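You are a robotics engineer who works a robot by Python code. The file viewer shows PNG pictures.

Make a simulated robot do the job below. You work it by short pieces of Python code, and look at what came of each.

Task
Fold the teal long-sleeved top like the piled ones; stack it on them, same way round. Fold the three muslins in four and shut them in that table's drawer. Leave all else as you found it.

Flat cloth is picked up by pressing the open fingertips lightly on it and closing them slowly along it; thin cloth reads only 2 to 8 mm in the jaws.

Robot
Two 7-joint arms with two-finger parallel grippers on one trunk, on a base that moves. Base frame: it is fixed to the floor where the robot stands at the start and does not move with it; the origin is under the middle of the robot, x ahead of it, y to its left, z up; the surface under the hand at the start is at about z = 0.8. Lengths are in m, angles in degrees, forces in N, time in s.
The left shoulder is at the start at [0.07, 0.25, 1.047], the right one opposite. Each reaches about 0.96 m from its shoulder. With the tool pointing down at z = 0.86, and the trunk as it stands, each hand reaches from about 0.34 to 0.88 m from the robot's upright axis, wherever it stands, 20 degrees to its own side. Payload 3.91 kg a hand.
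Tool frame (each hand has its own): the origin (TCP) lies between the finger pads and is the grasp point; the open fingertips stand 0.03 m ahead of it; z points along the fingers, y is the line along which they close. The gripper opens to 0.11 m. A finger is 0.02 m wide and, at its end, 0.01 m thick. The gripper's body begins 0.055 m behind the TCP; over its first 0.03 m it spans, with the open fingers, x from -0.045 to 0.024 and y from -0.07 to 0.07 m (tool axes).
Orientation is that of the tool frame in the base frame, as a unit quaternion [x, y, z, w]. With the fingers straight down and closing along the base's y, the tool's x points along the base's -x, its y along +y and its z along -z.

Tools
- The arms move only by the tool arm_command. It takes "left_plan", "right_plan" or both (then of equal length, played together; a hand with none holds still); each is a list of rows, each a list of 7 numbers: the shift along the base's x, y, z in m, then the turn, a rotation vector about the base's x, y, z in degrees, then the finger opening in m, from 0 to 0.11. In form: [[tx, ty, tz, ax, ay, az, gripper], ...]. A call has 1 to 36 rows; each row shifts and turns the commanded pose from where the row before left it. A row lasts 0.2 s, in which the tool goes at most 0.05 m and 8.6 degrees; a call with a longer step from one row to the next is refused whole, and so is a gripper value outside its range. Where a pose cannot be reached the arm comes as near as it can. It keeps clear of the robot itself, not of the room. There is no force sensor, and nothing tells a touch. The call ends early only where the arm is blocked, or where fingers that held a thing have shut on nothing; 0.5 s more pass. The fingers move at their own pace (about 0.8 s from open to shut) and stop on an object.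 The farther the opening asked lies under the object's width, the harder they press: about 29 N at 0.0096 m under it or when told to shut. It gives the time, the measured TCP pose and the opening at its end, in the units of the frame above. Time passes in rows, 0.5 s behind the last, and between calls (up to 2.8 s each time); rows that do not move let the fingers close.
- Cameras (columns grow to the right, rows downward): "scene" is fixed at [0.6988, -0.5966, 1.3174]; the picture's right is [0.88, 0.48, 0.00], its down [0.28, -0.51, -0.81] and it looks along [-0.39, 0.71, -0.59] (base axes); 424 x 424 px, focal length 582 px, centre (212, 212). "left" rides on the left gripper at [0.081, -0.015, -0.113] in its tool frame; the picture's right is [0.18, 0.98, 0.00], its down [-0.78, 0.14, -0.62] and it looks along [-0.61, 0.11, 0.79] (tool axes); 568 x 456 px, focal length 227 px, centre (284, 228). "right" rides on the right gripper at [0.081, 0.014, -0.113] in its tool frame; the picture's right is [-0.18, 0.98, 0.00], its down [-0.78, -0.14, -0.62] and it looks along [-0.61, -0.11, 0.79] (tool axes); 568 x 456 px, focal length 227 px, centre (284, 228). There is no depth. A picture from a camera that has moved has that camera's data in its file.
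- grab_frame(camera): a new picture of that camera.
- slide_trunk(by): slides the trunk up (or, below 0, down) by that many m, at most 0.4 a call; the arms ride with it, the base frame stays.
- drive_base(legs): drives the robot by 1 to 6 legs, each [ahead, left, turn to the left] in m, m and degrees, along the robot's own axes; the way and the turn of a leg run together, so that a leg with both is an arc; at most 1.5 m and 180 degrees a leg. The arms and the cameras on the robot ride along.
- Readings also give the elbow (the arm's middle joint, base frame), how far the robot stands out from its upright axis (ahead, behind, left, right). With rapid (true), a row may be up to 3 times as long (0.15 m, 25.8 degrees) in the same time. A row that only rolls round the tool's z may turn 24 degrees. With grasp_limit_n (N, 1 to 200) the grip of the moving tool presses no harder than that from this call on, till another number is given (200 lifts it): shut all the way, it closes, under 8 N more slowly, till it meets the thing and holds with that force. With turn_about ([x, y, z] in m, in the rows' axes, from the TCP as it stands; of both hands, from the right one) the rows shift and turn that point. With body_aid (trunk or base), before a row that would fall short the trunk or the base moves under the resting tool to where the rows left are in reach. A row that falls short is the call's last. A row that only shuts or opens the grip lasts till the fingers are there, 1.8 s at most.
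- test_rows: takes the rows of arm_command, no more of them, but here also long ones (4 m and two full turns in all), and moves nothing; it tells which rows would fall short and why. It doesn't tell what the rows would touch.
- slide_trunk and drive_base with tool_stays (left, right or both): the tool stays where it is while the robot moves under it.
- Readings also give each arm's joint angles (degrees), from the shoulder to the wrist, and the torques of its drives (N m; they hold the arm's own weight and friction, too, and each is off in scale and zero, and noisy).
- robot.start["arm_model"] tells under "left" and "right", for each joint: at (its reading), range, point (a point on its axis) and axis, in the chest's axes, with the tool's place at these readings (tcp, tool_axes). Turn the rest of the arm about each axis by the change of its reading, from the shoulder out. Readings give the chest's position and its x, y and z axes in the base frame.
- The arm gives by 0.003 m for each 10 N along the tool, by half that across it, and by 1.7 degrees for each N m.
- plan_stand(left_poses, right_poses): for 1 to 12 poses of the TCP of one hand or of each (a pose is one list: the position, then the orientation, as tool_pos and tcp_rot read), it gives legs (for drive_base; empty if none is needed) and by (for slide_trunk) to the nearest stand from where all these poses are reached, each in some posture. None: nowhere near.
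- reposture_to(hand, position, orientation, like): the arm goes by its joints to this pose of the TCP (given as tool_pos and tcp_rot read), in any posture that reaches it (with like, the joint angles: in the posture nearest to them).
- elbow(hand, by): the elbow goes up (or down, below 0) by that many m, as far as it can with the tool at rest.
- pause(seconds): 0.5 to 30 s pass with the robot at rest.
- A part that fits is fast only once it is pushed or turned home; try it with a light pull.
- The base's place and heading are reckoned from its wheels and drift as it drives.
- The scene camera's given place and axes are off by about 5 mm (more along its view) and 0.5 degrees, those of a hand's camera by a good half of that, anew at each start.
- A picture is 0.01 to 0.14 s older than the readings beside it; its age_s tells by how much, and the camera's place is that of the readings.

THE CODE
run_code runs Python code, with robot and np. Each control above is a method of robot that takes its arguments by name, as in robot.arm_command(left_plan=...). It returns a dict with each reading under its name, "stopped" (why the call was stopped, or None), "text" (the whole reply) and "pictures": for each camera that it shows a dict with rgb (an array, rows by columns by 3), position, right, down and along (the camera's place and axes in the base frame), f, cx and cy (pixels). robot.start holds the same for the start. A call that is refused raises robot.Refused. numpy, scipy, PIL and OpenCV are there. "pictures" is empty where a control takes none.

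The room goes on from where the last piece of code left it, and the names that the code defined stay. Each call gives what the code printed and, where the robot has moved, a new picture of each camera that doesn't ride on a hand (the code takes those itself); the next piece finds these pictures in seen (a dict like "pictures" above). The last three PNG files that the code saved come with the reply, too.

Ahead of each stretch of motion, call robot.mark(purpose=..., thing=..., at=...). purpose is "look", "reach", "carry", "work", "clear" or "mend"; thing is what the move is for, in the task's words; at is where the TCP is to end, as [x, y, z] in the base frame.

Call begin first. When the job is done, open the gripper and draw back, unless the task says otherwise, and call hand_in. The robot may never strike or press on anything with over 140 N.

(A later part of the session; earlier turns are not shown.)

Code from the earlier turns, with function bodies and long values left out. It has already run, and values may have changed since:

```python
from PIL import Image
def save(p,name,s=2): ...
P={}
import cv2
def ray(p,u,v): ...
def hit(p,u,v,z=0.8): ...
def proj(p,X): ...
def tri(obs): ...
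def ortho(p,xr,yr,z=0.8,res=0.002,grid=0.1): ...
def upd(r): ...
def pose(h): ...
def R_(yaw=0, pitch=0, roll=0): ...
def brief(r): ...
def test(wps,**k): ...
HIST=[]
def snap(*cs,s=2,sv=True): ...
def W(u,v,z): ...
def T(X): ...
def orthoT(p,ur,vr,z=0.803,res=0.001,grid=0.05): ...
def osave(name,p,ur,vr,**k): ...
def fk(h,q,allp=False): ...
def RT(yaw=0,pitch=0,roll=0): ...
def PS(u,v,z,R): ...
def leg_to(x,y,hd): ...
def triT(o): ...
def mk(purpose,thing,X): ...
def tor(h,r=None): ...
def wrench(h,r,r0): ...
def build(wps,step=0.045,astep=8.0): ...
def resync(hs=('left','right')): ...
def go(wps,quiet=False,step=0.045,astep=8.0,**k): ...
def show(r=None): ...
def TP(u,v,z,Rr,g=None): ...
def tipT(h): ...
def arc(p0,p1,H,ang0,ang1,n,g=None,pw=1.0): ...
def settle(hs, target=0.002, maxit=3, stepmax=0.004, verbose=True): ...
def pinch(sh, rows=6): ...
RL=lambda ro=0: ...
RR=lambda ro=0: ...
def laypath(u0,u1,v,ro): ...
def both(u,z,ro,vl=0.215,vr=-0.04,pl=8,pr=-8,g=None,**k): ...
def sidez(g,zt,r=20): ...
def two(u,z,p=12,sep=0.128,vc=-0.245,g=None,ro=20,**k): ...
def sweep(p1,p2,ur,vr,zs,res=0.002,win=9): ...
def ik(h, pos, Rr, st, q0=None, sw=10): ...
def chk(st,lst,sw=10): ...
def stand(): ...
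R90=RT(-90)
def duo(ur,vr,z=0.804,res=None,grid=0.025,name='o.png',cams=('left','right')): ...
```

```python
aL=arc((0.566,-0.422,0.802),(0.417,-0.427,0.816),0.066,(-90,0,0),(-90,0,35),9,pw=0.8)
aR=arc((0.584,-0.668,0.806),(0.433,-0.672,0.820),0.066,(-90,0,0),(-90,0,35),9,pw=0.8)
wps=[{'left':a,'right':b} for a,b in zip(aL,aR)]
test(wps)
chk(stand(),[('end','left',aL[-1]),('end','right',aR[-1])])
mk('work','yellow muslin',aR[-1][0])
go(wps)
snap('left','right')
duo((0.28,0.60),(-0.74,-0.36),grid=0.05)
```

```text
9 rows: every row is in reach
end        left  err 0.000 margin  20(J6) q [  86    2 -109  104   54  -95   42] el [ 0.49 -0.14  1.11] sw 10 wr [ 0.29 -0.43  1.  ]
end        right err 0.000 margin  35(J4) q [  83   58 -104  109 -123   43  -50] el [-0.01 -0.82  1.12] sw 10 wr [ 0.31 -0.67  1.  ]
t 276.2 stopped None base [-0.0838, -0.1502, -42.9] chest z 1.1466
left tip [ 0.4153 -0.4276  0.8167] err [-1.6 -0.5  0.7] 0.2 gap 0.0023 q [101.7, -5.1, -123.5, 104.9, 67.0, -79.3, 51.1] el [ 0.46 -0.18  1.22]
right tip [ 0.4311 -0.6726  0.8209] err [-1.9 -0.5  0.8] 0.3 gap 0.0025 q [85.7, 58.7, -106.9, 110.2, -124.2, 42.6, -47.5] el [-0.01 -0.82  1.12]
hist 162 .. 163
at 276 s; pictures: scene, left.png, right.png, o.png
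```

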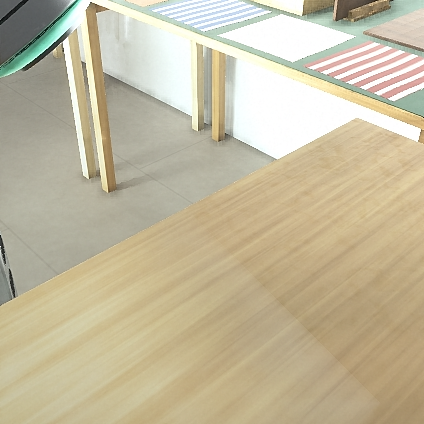

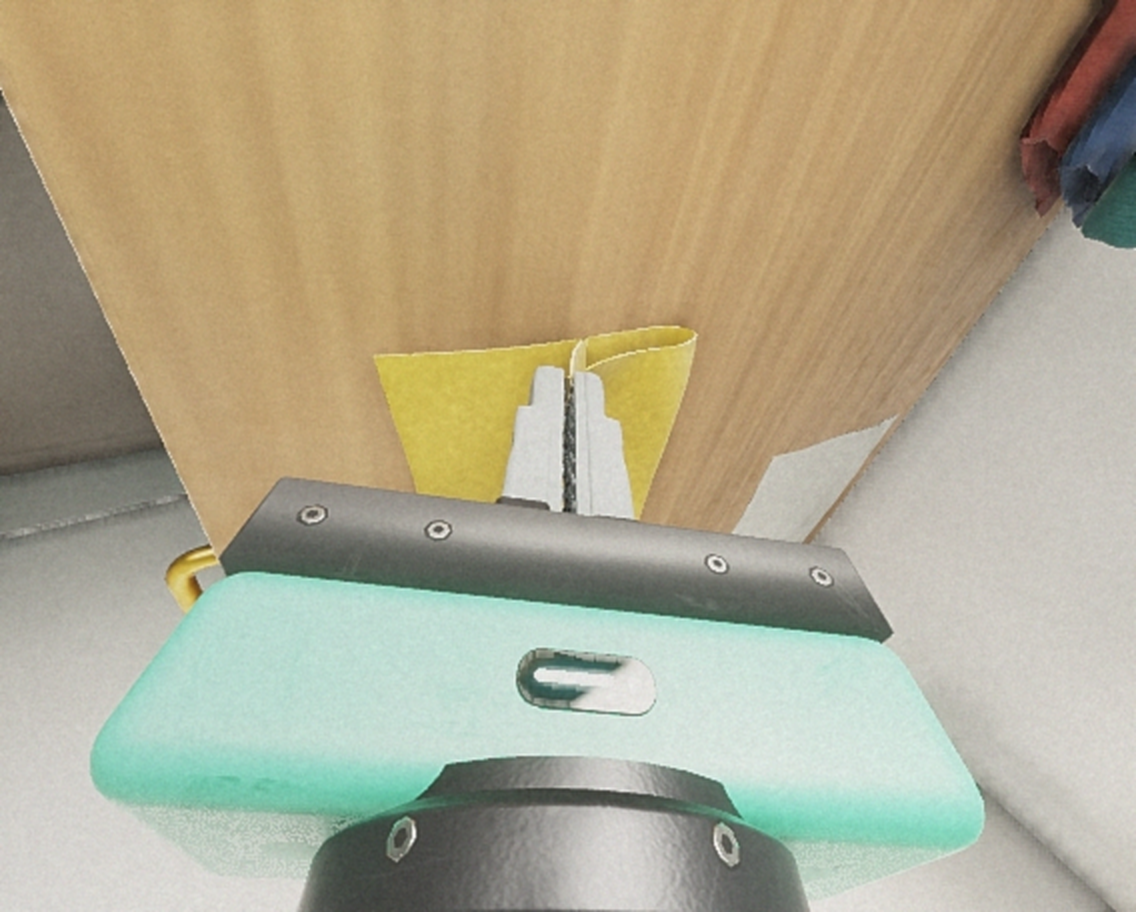

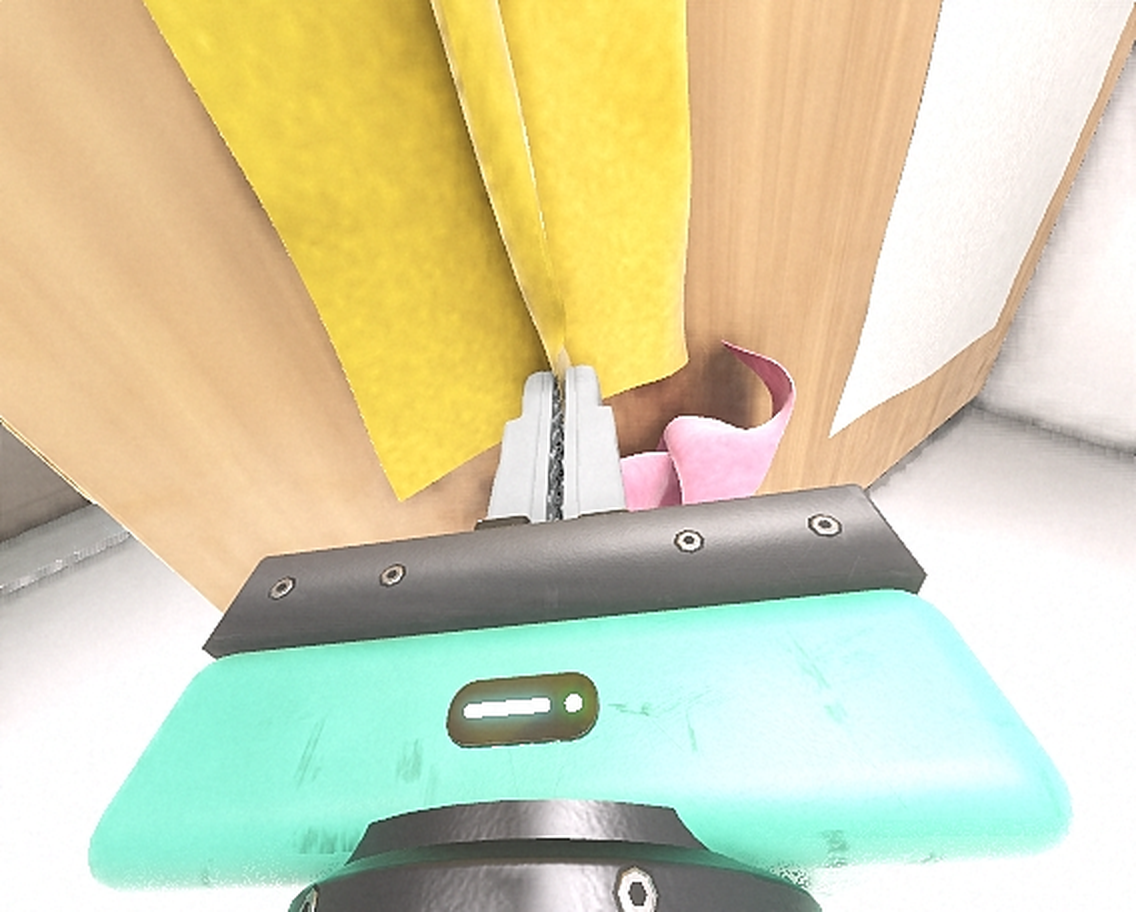

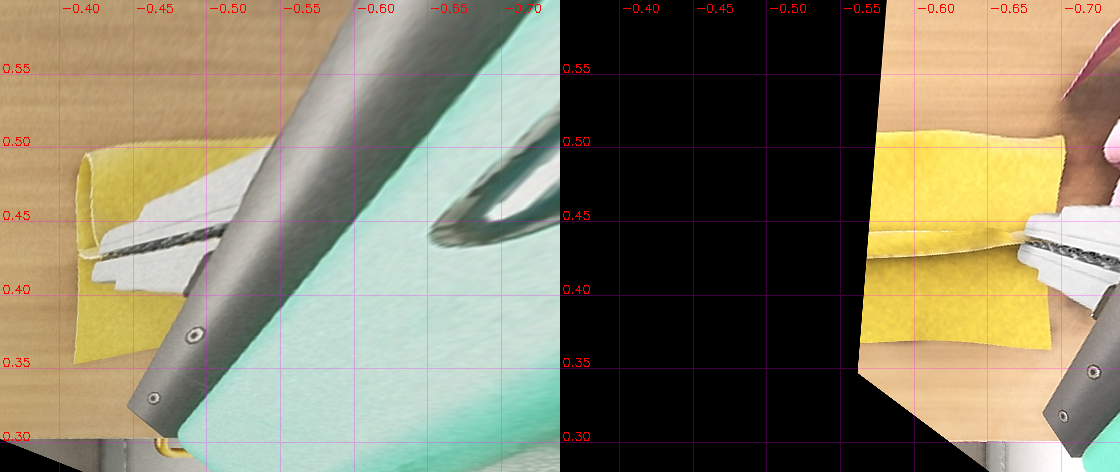

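```python
Rl=RT(-90,0,35)
mk('clear','yellow muslin',W(0.40,-0.66,0.94))
wps=[{'left':TP(0.413,-0.427,0.820,Rl,0.02),'right':TP(0.429,-0.672,0.824,Rl,0.02),'n':2},
     {'left':TP(0.385,-0.427,0.832,RT(-90,0,30),0.024),'right':TP(0.40,-0.672,0.836,RT(-90,0,30),0.024),'n':2},
     {'left':TP(0.365,-0.42,0.865,RT(-90,0,20),0.03),'right':TP(0.38,-0.67,0.87,RT(-90,0,20),0.03),'n':2},
     {'left':TP(0.43,-0.27,0.97,RT(-90,-5,0),0.06),'right':TP(0.43,-0.655,0.90,RT(-180,0,0),0.06)}]
test(wps)
chk(stand(),[(str(i),h,w[h]) for i,w in enumerate(wps) for h in ['left','right']])
go(wps)
snap('left','right')
duo((0.28,0.60),(-0.74,-0.36),grid=0.05)
```

```text
18 rows: every row is in reach
0          left  err 0.000 margin  19(J6) q [  86    2 -109  104   55  -96   42] el [ 0.49 -0.14  1.12] sw 10 wr [ 0.29 -0.43  1.  ]
0          right err 0.000 margin  34(J4) q [  84   59 -104  110 -123   43  -50] el [-0.02 -0.82  1.12] sw 10 wr [ 0.3  -0.67  1.  ]
1          left  err 0.000 margin  21(J6) q [  88    1 -107  106   61  -94   43] el [ 0.49 -0.15  1.13] sw 10 wr [ 0.28 -0.43  1.02]
1          right err 0.000 margin  31(J4) q [  87   61 -106  113 -117   48  -53] el [-0.03 -0.82  1.13] sw 10 wr [ 0.29 -0.67  1.03]
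2          left  err 0.000 margin  25(J6) q [  92    4 -103  108   72  -90   41] el [ 0.5  -0.13  1.16] sw 10 wr [ 0.29 -0.42  1.07]
2          right err 0.000 margin  31(J4) q [  95   60 -108  113 -103   59  -58] el [-0.02 -0.82  1.16] sw 10 wr [ 0.3  -0.67  1.08]
3          left  err 0.000 margin  26(J6) q [103  32 -99 117 101 -89  18] el [0.52 0.07 1.23] sw 10 wr [ 0.43 -0.29  1.19]
3          right err 0.000 margin  34(J6) q [  97   43 -104   93  -85   81   24] el [ 0.09 -0.79  1.18] sw 10 wr [ 0.43 -0.65  1.12]
t 281.1 stopped None base [-0.0838, -0.1502, -42.9] chest z 1.1469
left tip [ 0.4291 -0.2706  0.9708] err [-0.8 -0.5  0.8] 0.2 gap 0.0604 q [110.6, 31.4, -106.0, 117.5, 104.8, -82.5, 16.7] el [0.51 0.06 1.27]
right tip [ 0.4284 -0.6555  0.9015] err [-1.5 -0.6  1.5] 0.3 gap 0.0608 q [96.8, 43.9, -103.1, 94.3, -85.6, 81.2, 24.6] el [ 0.08 -0.79  1.18]
hist 164 .. 165
at 281 s; pictures: scene, left.png, right.png, o.png
```

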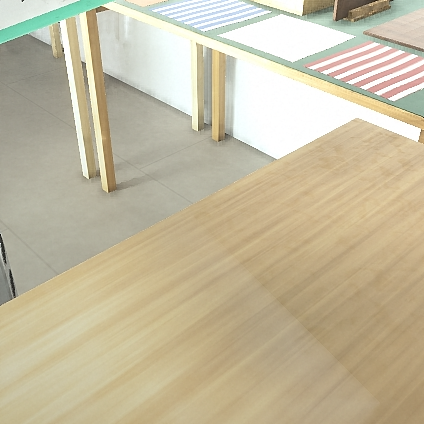

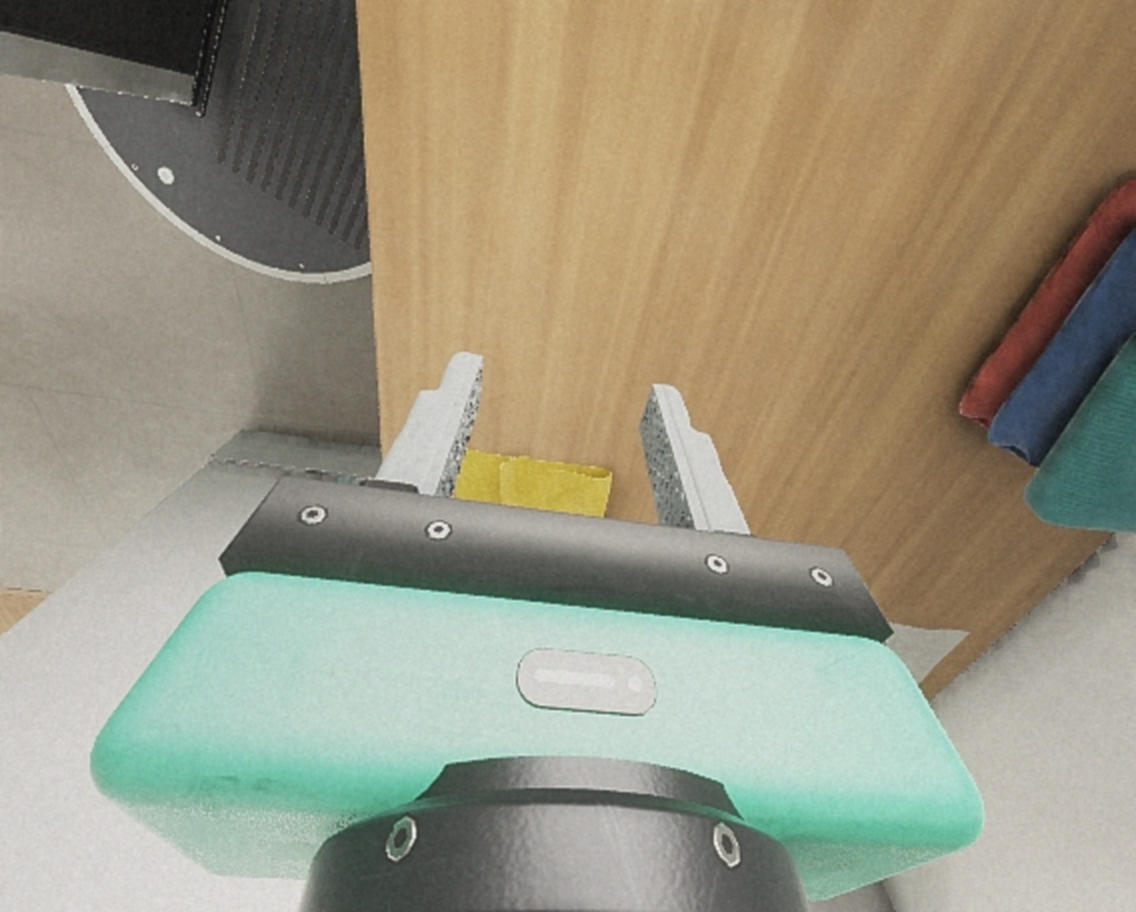

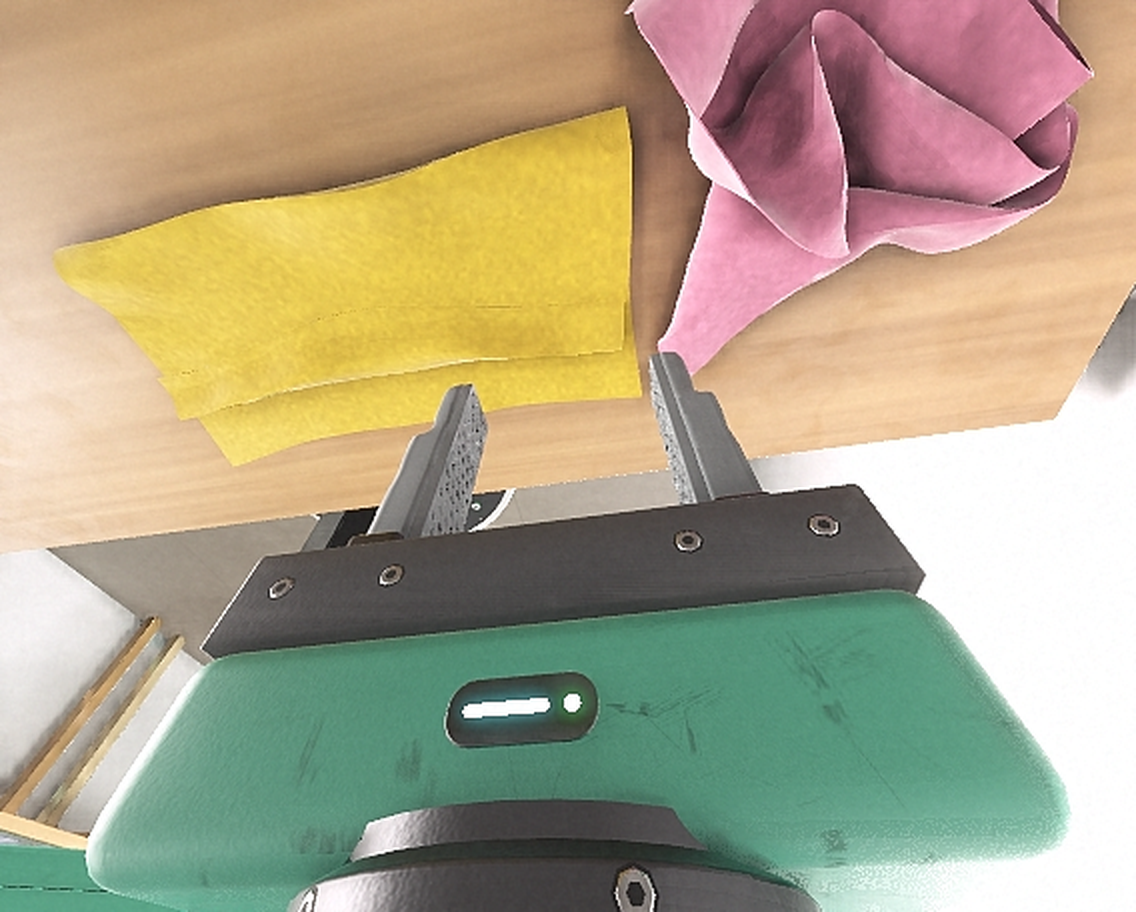

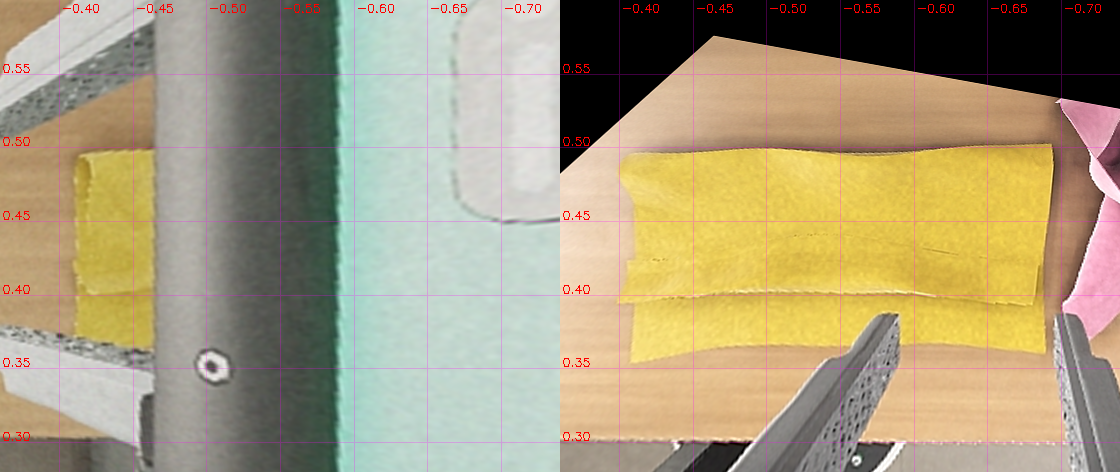

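```python
mk('mend','yellow muslin',W(0.487,-0.672,0.835))
wps=[{'left':TP(0.484,-0.427,0.85,R90,0.042),'right':TP(0.489,-0.672,0.855,R90,0.042)},
     {'left':TP(0.484,-0.427,0.8005,R90,0.042),'right':TP(0.489,-0.672,0.8045,R90,0.042),'n':3}]
test(wps); go(wps)
snap('left','right'); save(P['left'],'l0.png',2)
pinch({'left':(-0.012,0,0),'right':(-0.012,0,0)},rows=7)
snap('left','right')
```

```text
15 rows: every row is in reach
t 284.5 stopped None base [-0.0838, -0.1502, -42.9] chest z 1.1466
left tip [ 0.4825 -0.4276  0.802 ] err [-1.5 -0.6  1.5] 0.1 gap 0.0435 q [92.0, 11.5, -111.1, 87.2, 92.9, -69.4, 9.6] el [ 0.52 -0.08  1.15]
right tip [ 0.4868 -0.6729  0.8062] err [-2.2 -0.9  1.7] 0.1 gap 0.0416 q [87.6, 35.3, -104.0, 77.9, -88.9, 74.3, -72.1] el [ 0.14 -0.76  1.13]
hist 166 .. 167
t 286.2 stopped None base [-0.0838, -0.1502, -42.9] chest z 1.1463
left tip [ 0.4715 -0.4287  0.8022] err [-0.5 -1.7  1.7] 0.2 gap 0.0084 q [92.5, 11.1, -111.6, 88.6, 93.1, -68.9, 11.2] el [ 0.52 -0.08  1.16]
right tip [ 0.4768 -0.6723  0.8065] err [-0.3 -0.3  2. ] 0.2 gap 0.0025 q [87.8, 36.9, -104.1, 80.4, -89.4, 74.1, -71.2] el [ 0.13 -0.77  1.13]
hist 168 .. 169
at 286 s; pictures: scene, l0.png, left.png, right.png
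```

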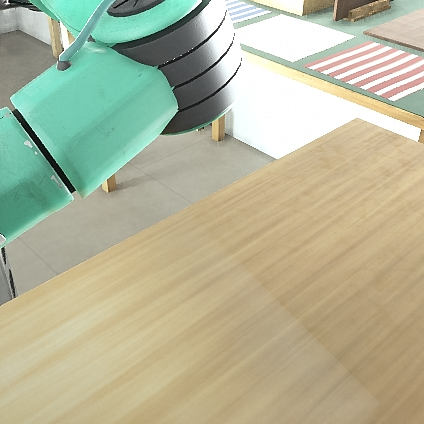

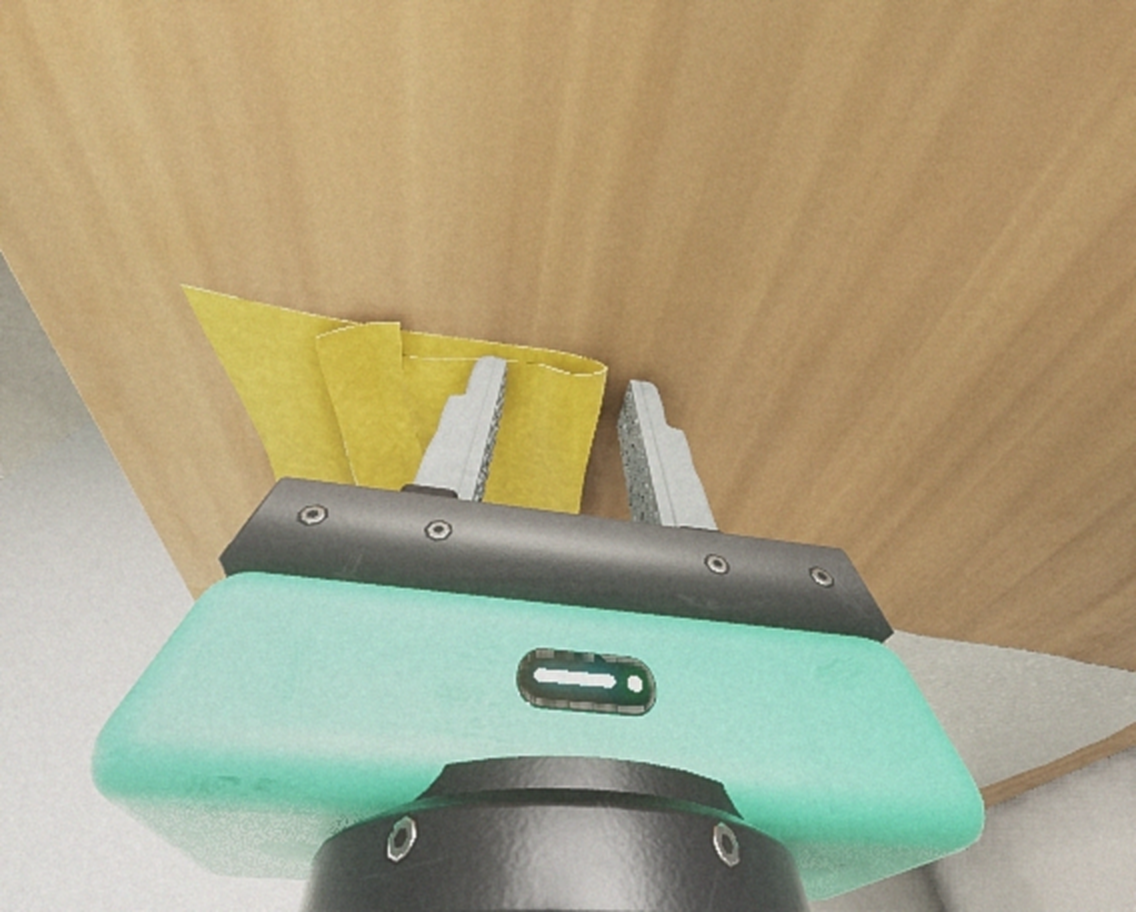

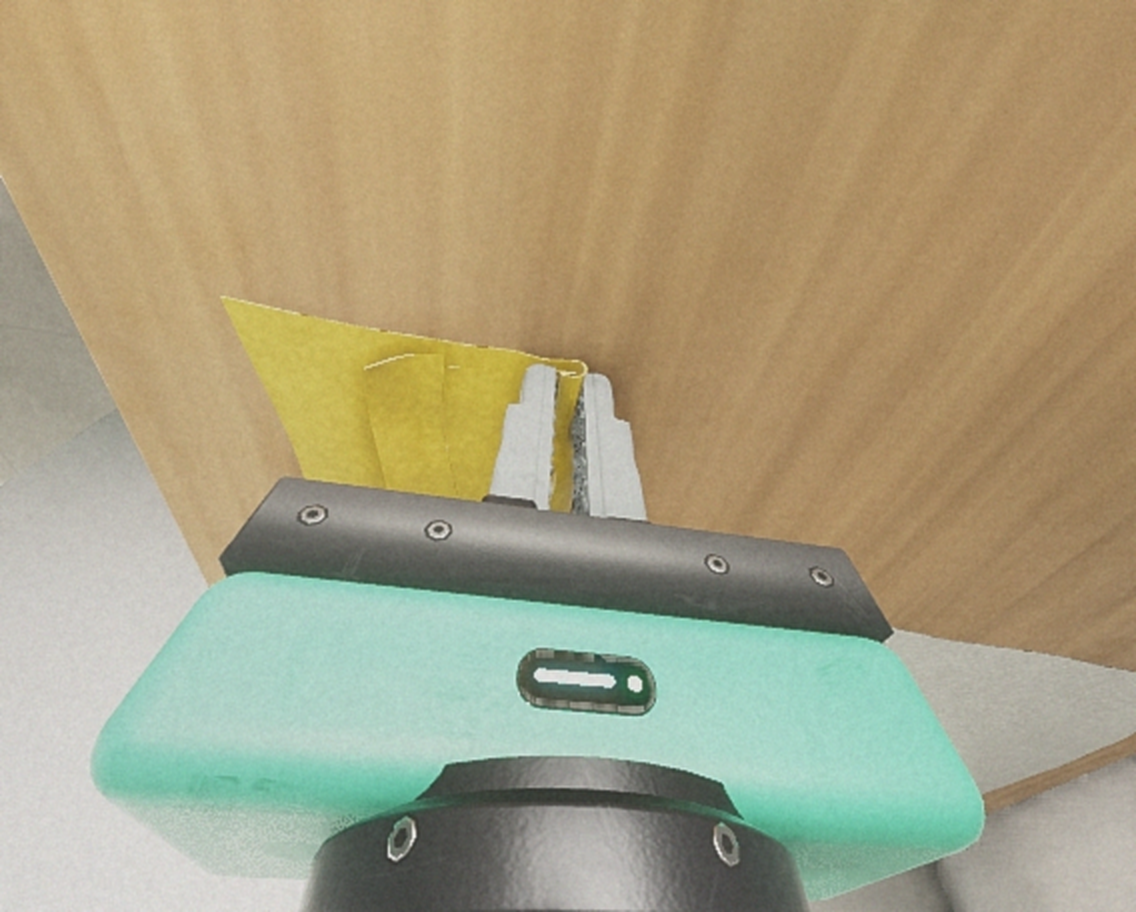

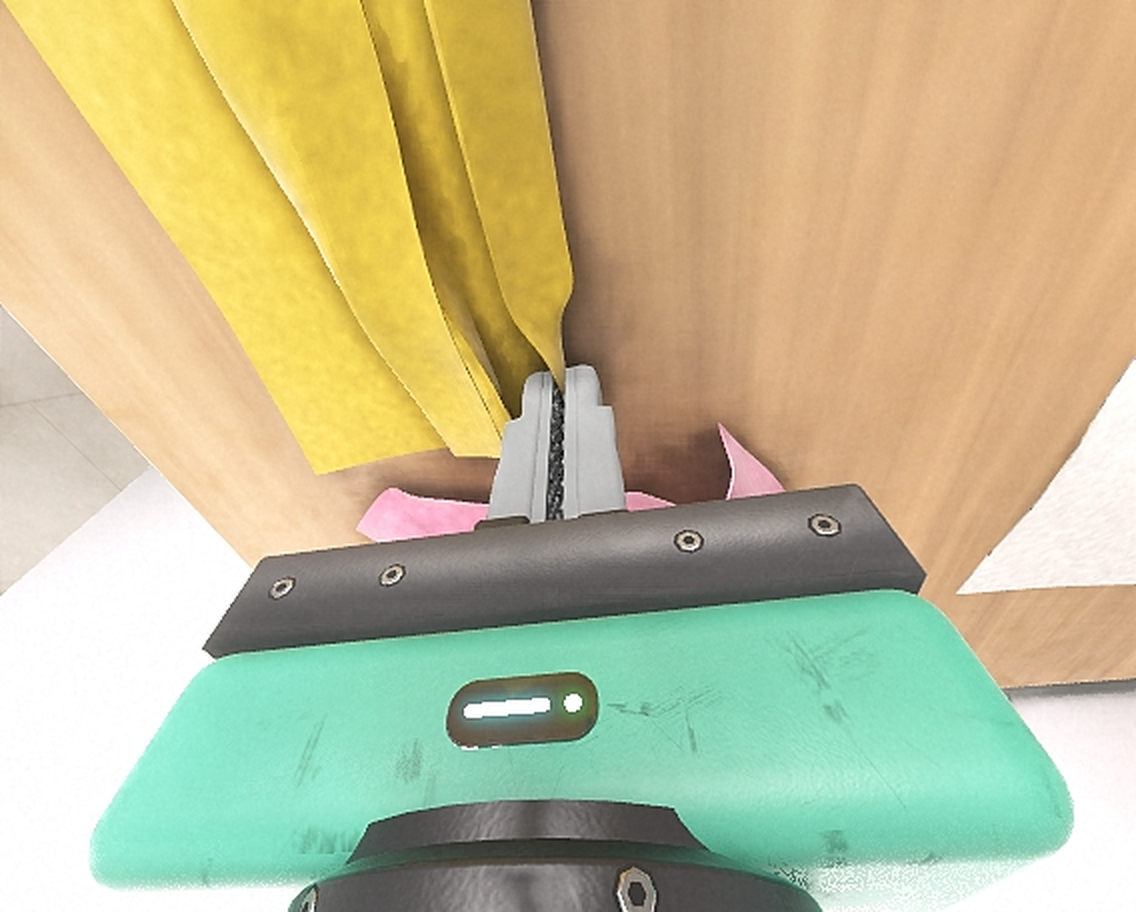

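```python
wps=[{'left':TP(0.465,-0.427,0.85,R90),'right':TP(0.47,-0.672,0.854,R90),'n':2},
     {'left':TP(0.43,-0.427,0.92,R90),'right':TP(0.435,-0.672,0.924,R90),'n':2},
     {'left':TP(0.42,-0.427,0.975,R90),'right':TP(0.425,-0.672,0.979,R90),'n':2}]
go(wps)
snap('left','right')
```

```text
t 288.5 stopped None base [-0.0838, -0.1502, -42.9] chest z 1.146
left tip [ 0.4191 -0.4273  0.9757] err [-0.8 -0.3  0.7] 0.4 gap 0.0025 q [106.4, 12.5, -101.3, 97.6, 105.0, -80.4, 17.1] el [ 0.51 -0.07  1.25]
right tip [ 0.4235 -0.6724  0.9802] err [-1.5 -0.3  1.2] 0.2 gap 0.0025 q [102.5, 45.5, -99.5, 93.5, -81.6, 88.8, -67.8] el [ 0.07 -0.79  1.21]
hist 170 .. 171
at 290 s; pictures: scene, left.png, right.png
```

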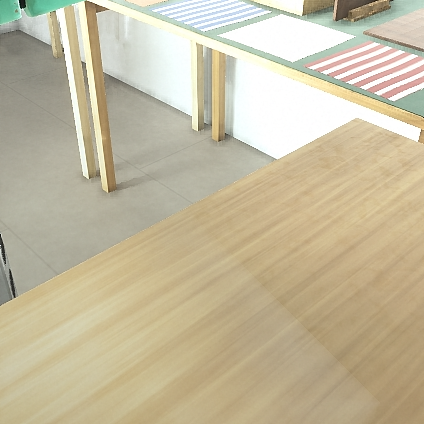

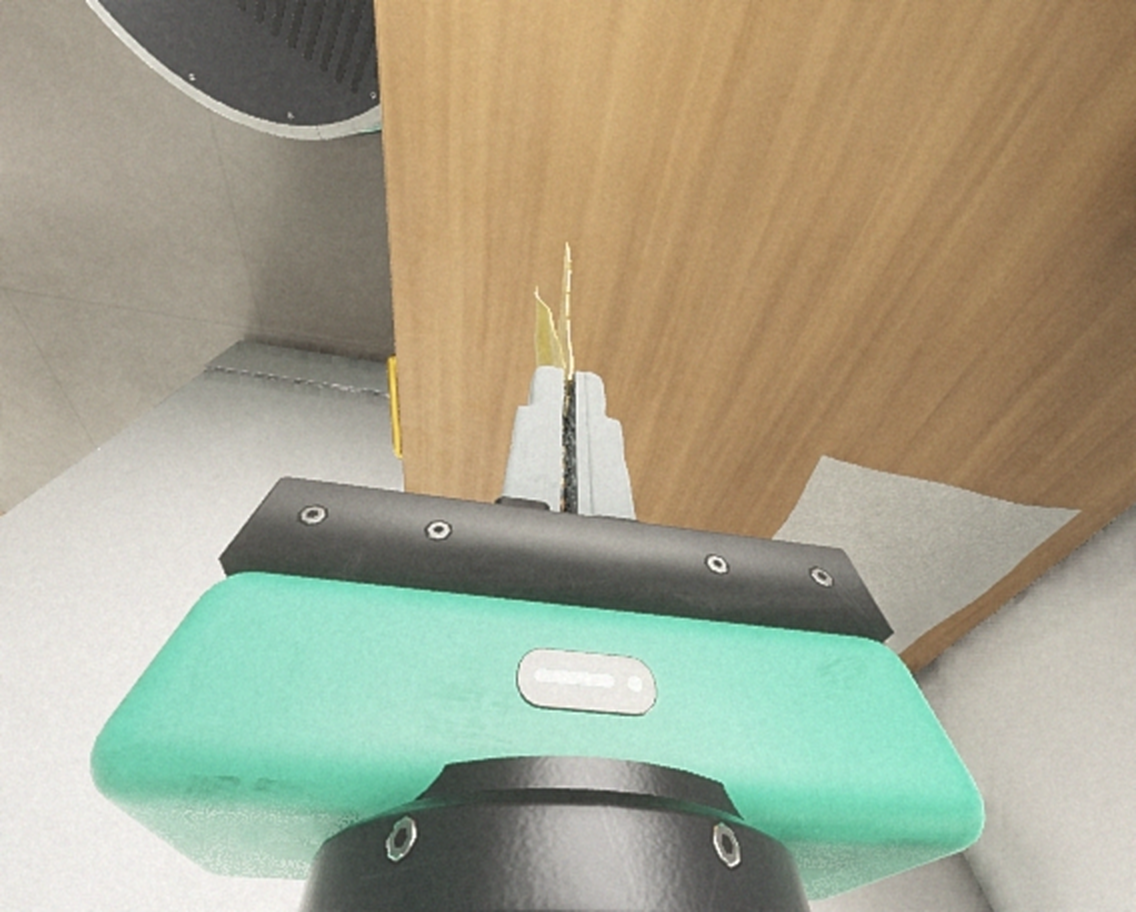

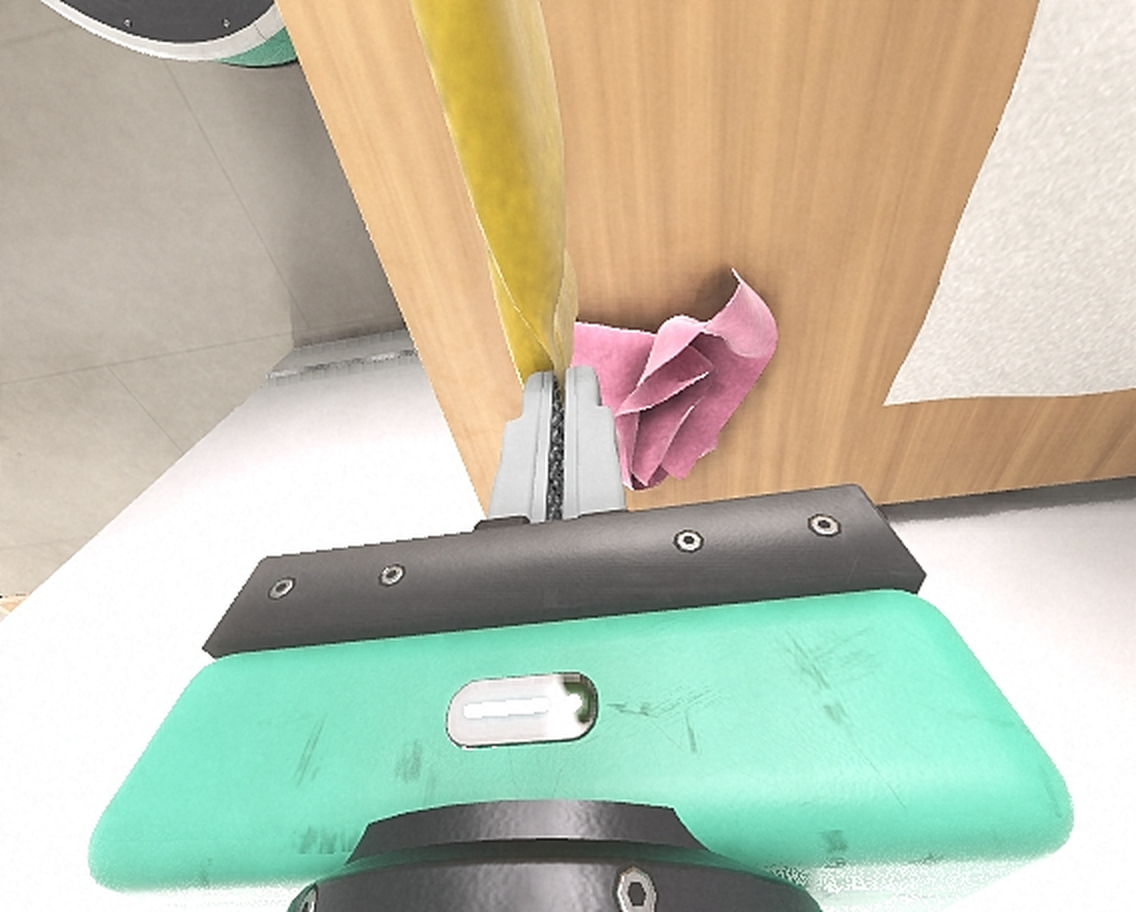

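```python
def ray(p,x,y):
    d=np.array(p['along'])+np.array(p['right'])*(x-p['cx'])/p['f']+np.array(p['down'])*(y-p['cy'])/p['f']
    return T(np.array(p['position'])),T(d)
def hitv(p,x,y,v):
    o,d=ray(p,x,y); return o+d*(v-o[1])/d[1]
def hitu(p,x,y,u):
    o,d=ray(p,x,y); return o+d*(u-o[0])/d[0]
for v in (-0.405,-0.412,-0.42,-0.43):
    print(v,np.round(hitv(P['left'],567/2,243/2,v),3),np.round(hitv(P['left'],538/2,288/2,v),3))
Image.fromarray(np.hstack([cv2.resize(P['left']['rgb'][105:215,240:320],None,fx=7,fy=7,interpolation=cv2.INTER_CUBIC),cv2.resize(P['right']['rgb'][0:220,180:340],None,fx=3.5,fy=3.5,interpolation=cv2.INTER_CUBIC)])).save('z.png')
```

```text
-0.405 [ 0.414 -0.405  0.852] [ 0.403 -0.405  0.934]
-0.412 [ 0.415 -0.412  0.821] [ 0.402 -0.412  0.913]
-0.42 [ 0.416 -0.42   0.785] [ 0.402 -0.42   0.888]
-0.43 [ 0.417 -0.43   0.741] [ 0.402 -0.43   0.857]
at 290 s; pictures: z.png
```

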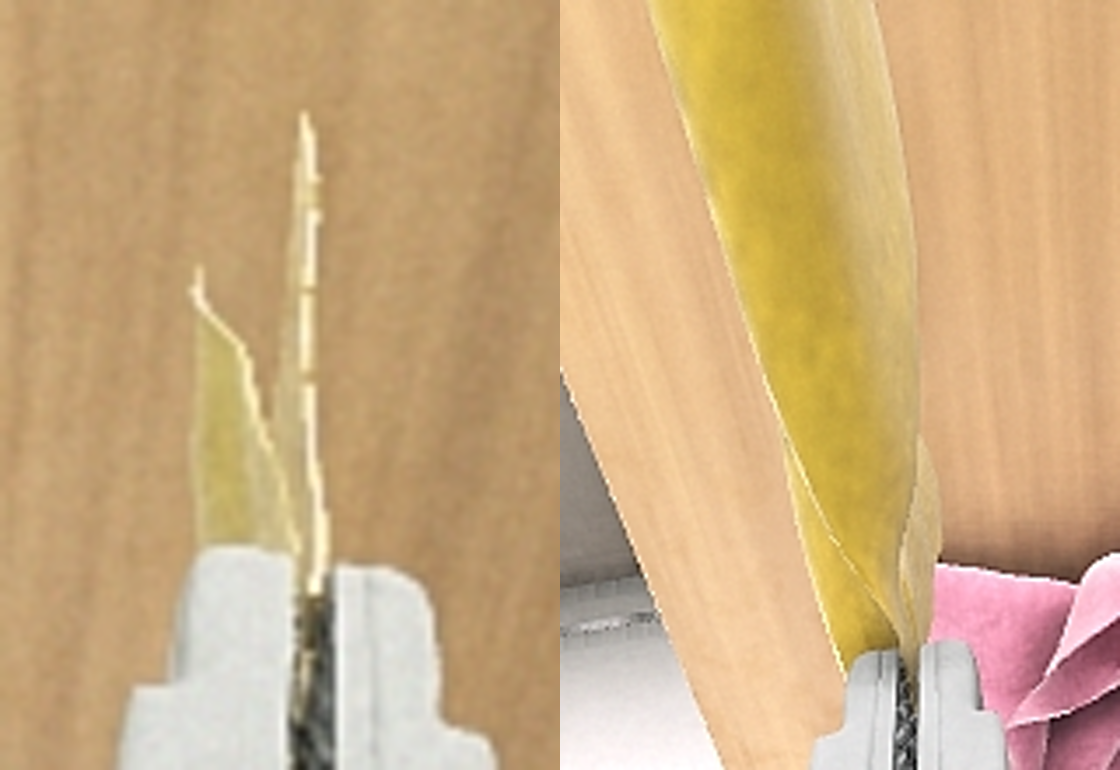

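```python
def hh(u,z,ro,g=None,vl=-0.427,vr=-0.672,du=0.005,**k):
    d={'left':TP(u,vl,z,RT(-90,0,ro),g),'right':TP(u+du,vr,z+0.004,RT(-90,0,ro),g)}; d.update(k); return d
wps=[hh(0.378,0.95,0,n=2),hh(0.395,0.92,-3,n=2),hh(0.43,0.88,-10,n=2),hh(0.468,0.843,-18,n=2),hh(0.503,0.815,-26,n=2)]
test(wps); mk('work','yellow muslin',wps[-1]['right'][0])
go(wps)
snap('left','right')
duo((0.28,0.60),(-0.74,-0.36),grid=0.05)
```

```text
10 rows: every row is in reach
t 292.9 stopped None base [-0.0838, -0.1502, -42.9] chest z 1.1461
left tip [ 0.5034 -0.4278  0.8157] err [ 0.5 -0.8  0.6] 0.3 gap 0.0025 q [84.2, 12.4, -100.8, 67.4, 115.2, -82.0, -14.7] el [ 0.52 -0.07  1.1 ]
right tip [ 0.5075 -0.6726  0.82  ] err [-0.5 -0.5  1. ] 0.2 gap 0.0025 q [85.8, 15.2, -106.0, 43.2, -79.3, 101.0, -87.6] el [ 0.24 -0.67  1.11]
hist 172 .. 173
at 293 s; pictures: scene, left.png, right.png, o.png
```

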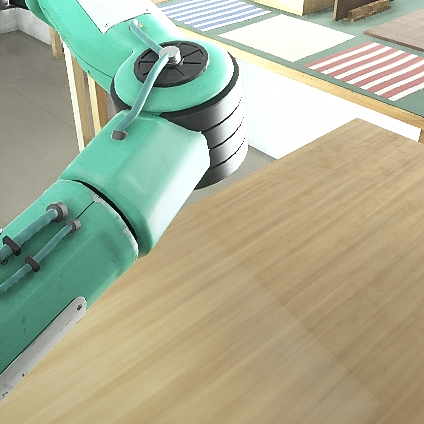

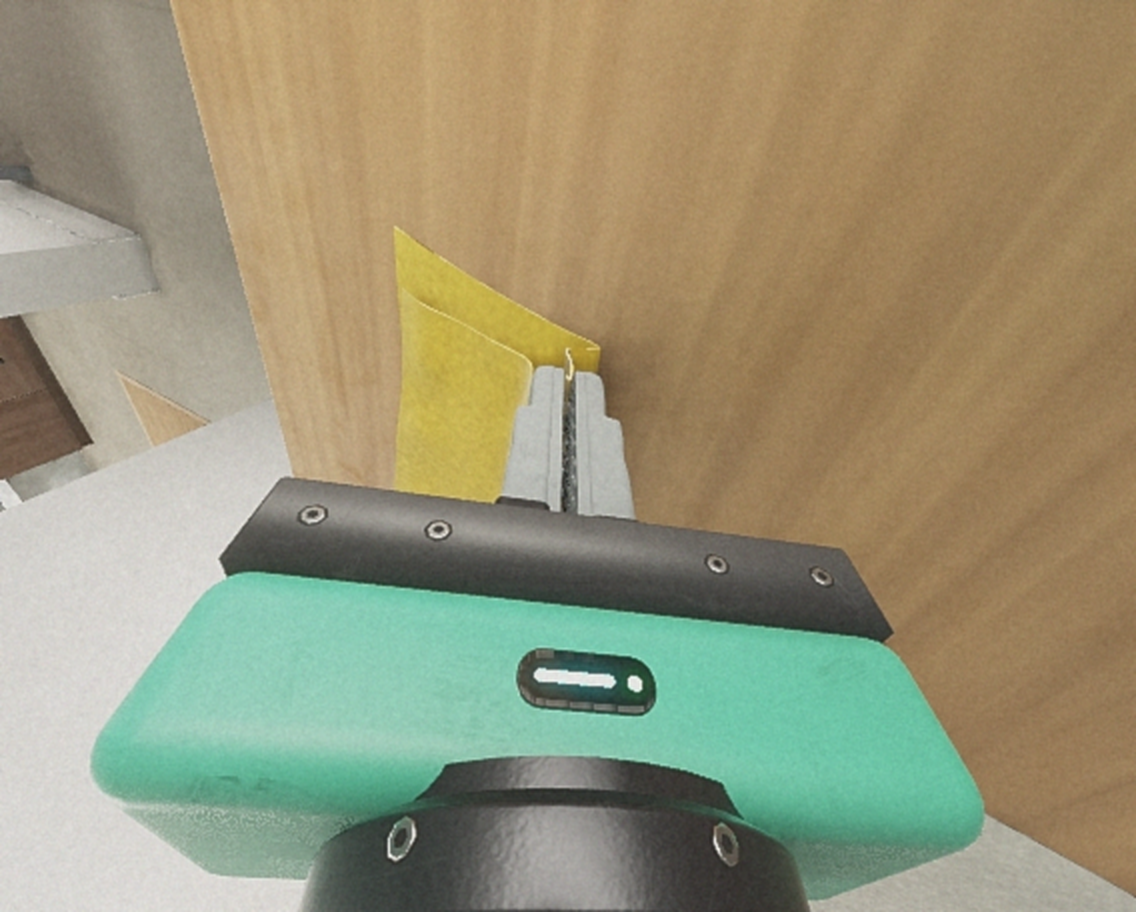

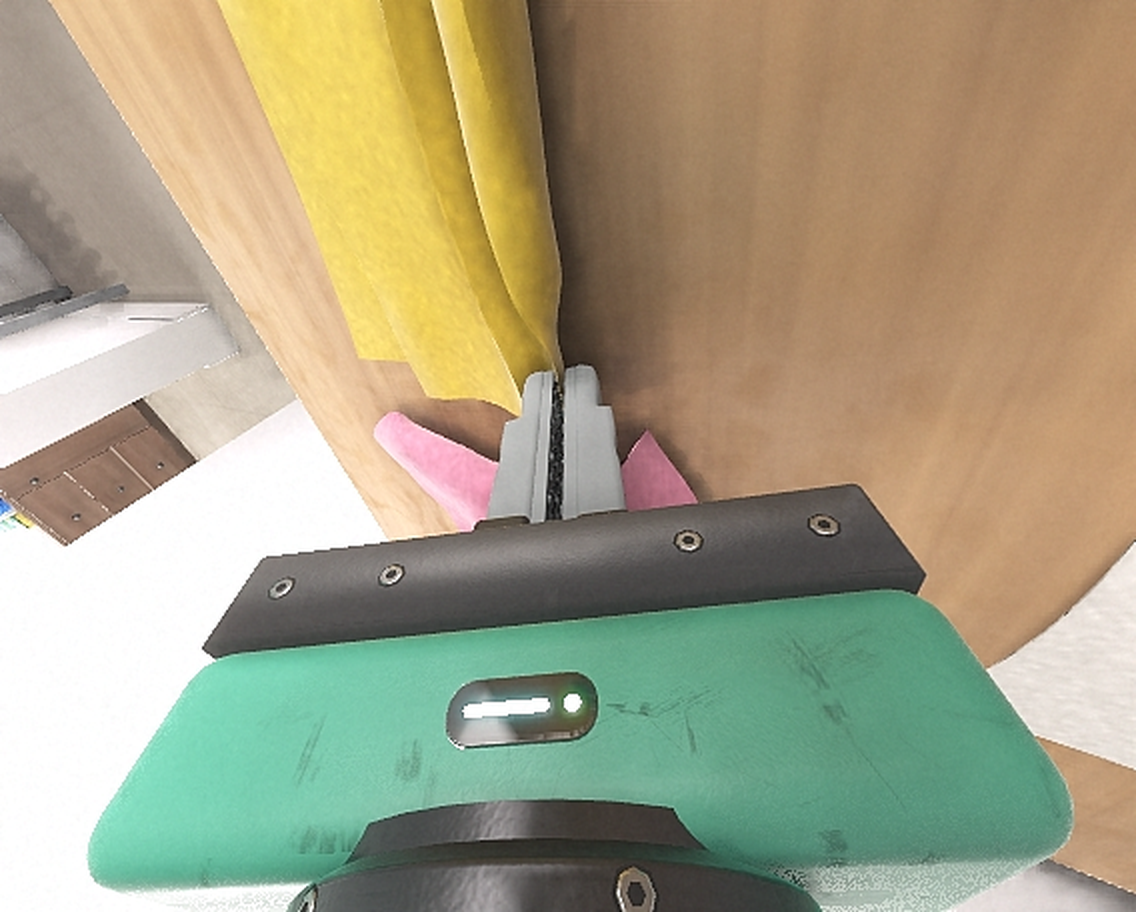

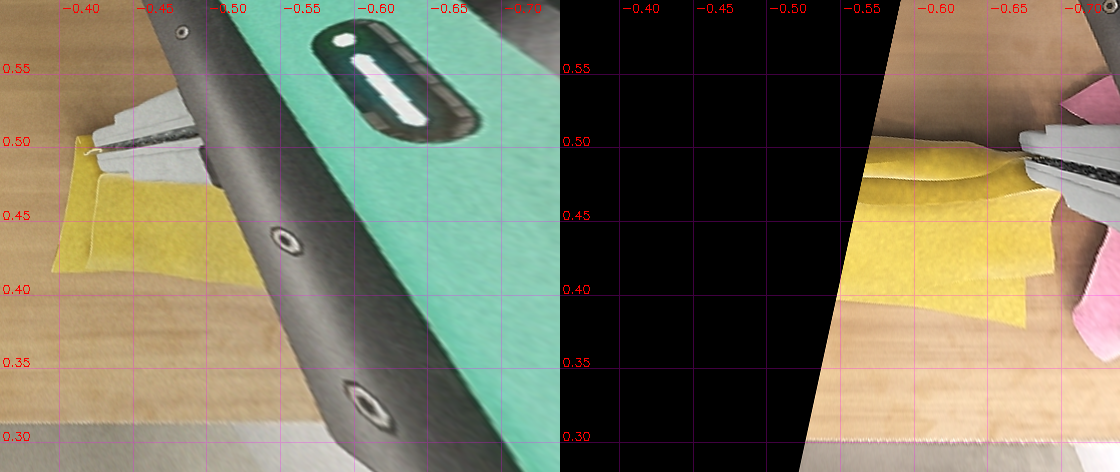

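```python
wps=[hh(0.548,0.815,-14,du=0.0,n=3)]
test(wps); go(wps)
snap('left','right')
duo((0.28,0.60),(-0.74,-0.36),grid=0.05)
```

```text
3 rows: every row is in reach
t 294.7 stopped None base [-0.0838, -0.1502, -42.9] chest z 1.147
left tip [ 0.5467 -0.4279  0.8155] err [-1.2 -0.7  0.5] 0.4 gap 0.0025 q [87.7, 12.4, -104.5, 68.4, 107.7, -77.5, -13.0] el [ 0.52 -0.07  1.13]
right tip [ 0.5465 -0.6728  0.8195] err [-1.5 -0.8  0.5] 0.2 gap 0.0025 q [86.4, 16.7, -103.8, 45.7, -81.3, 90.7, -86.5] el [ 0.23 -0.67  1.12]
hist 174 .. 175
at 295 s; pictures: scene, left.png, right.png, o.png
```

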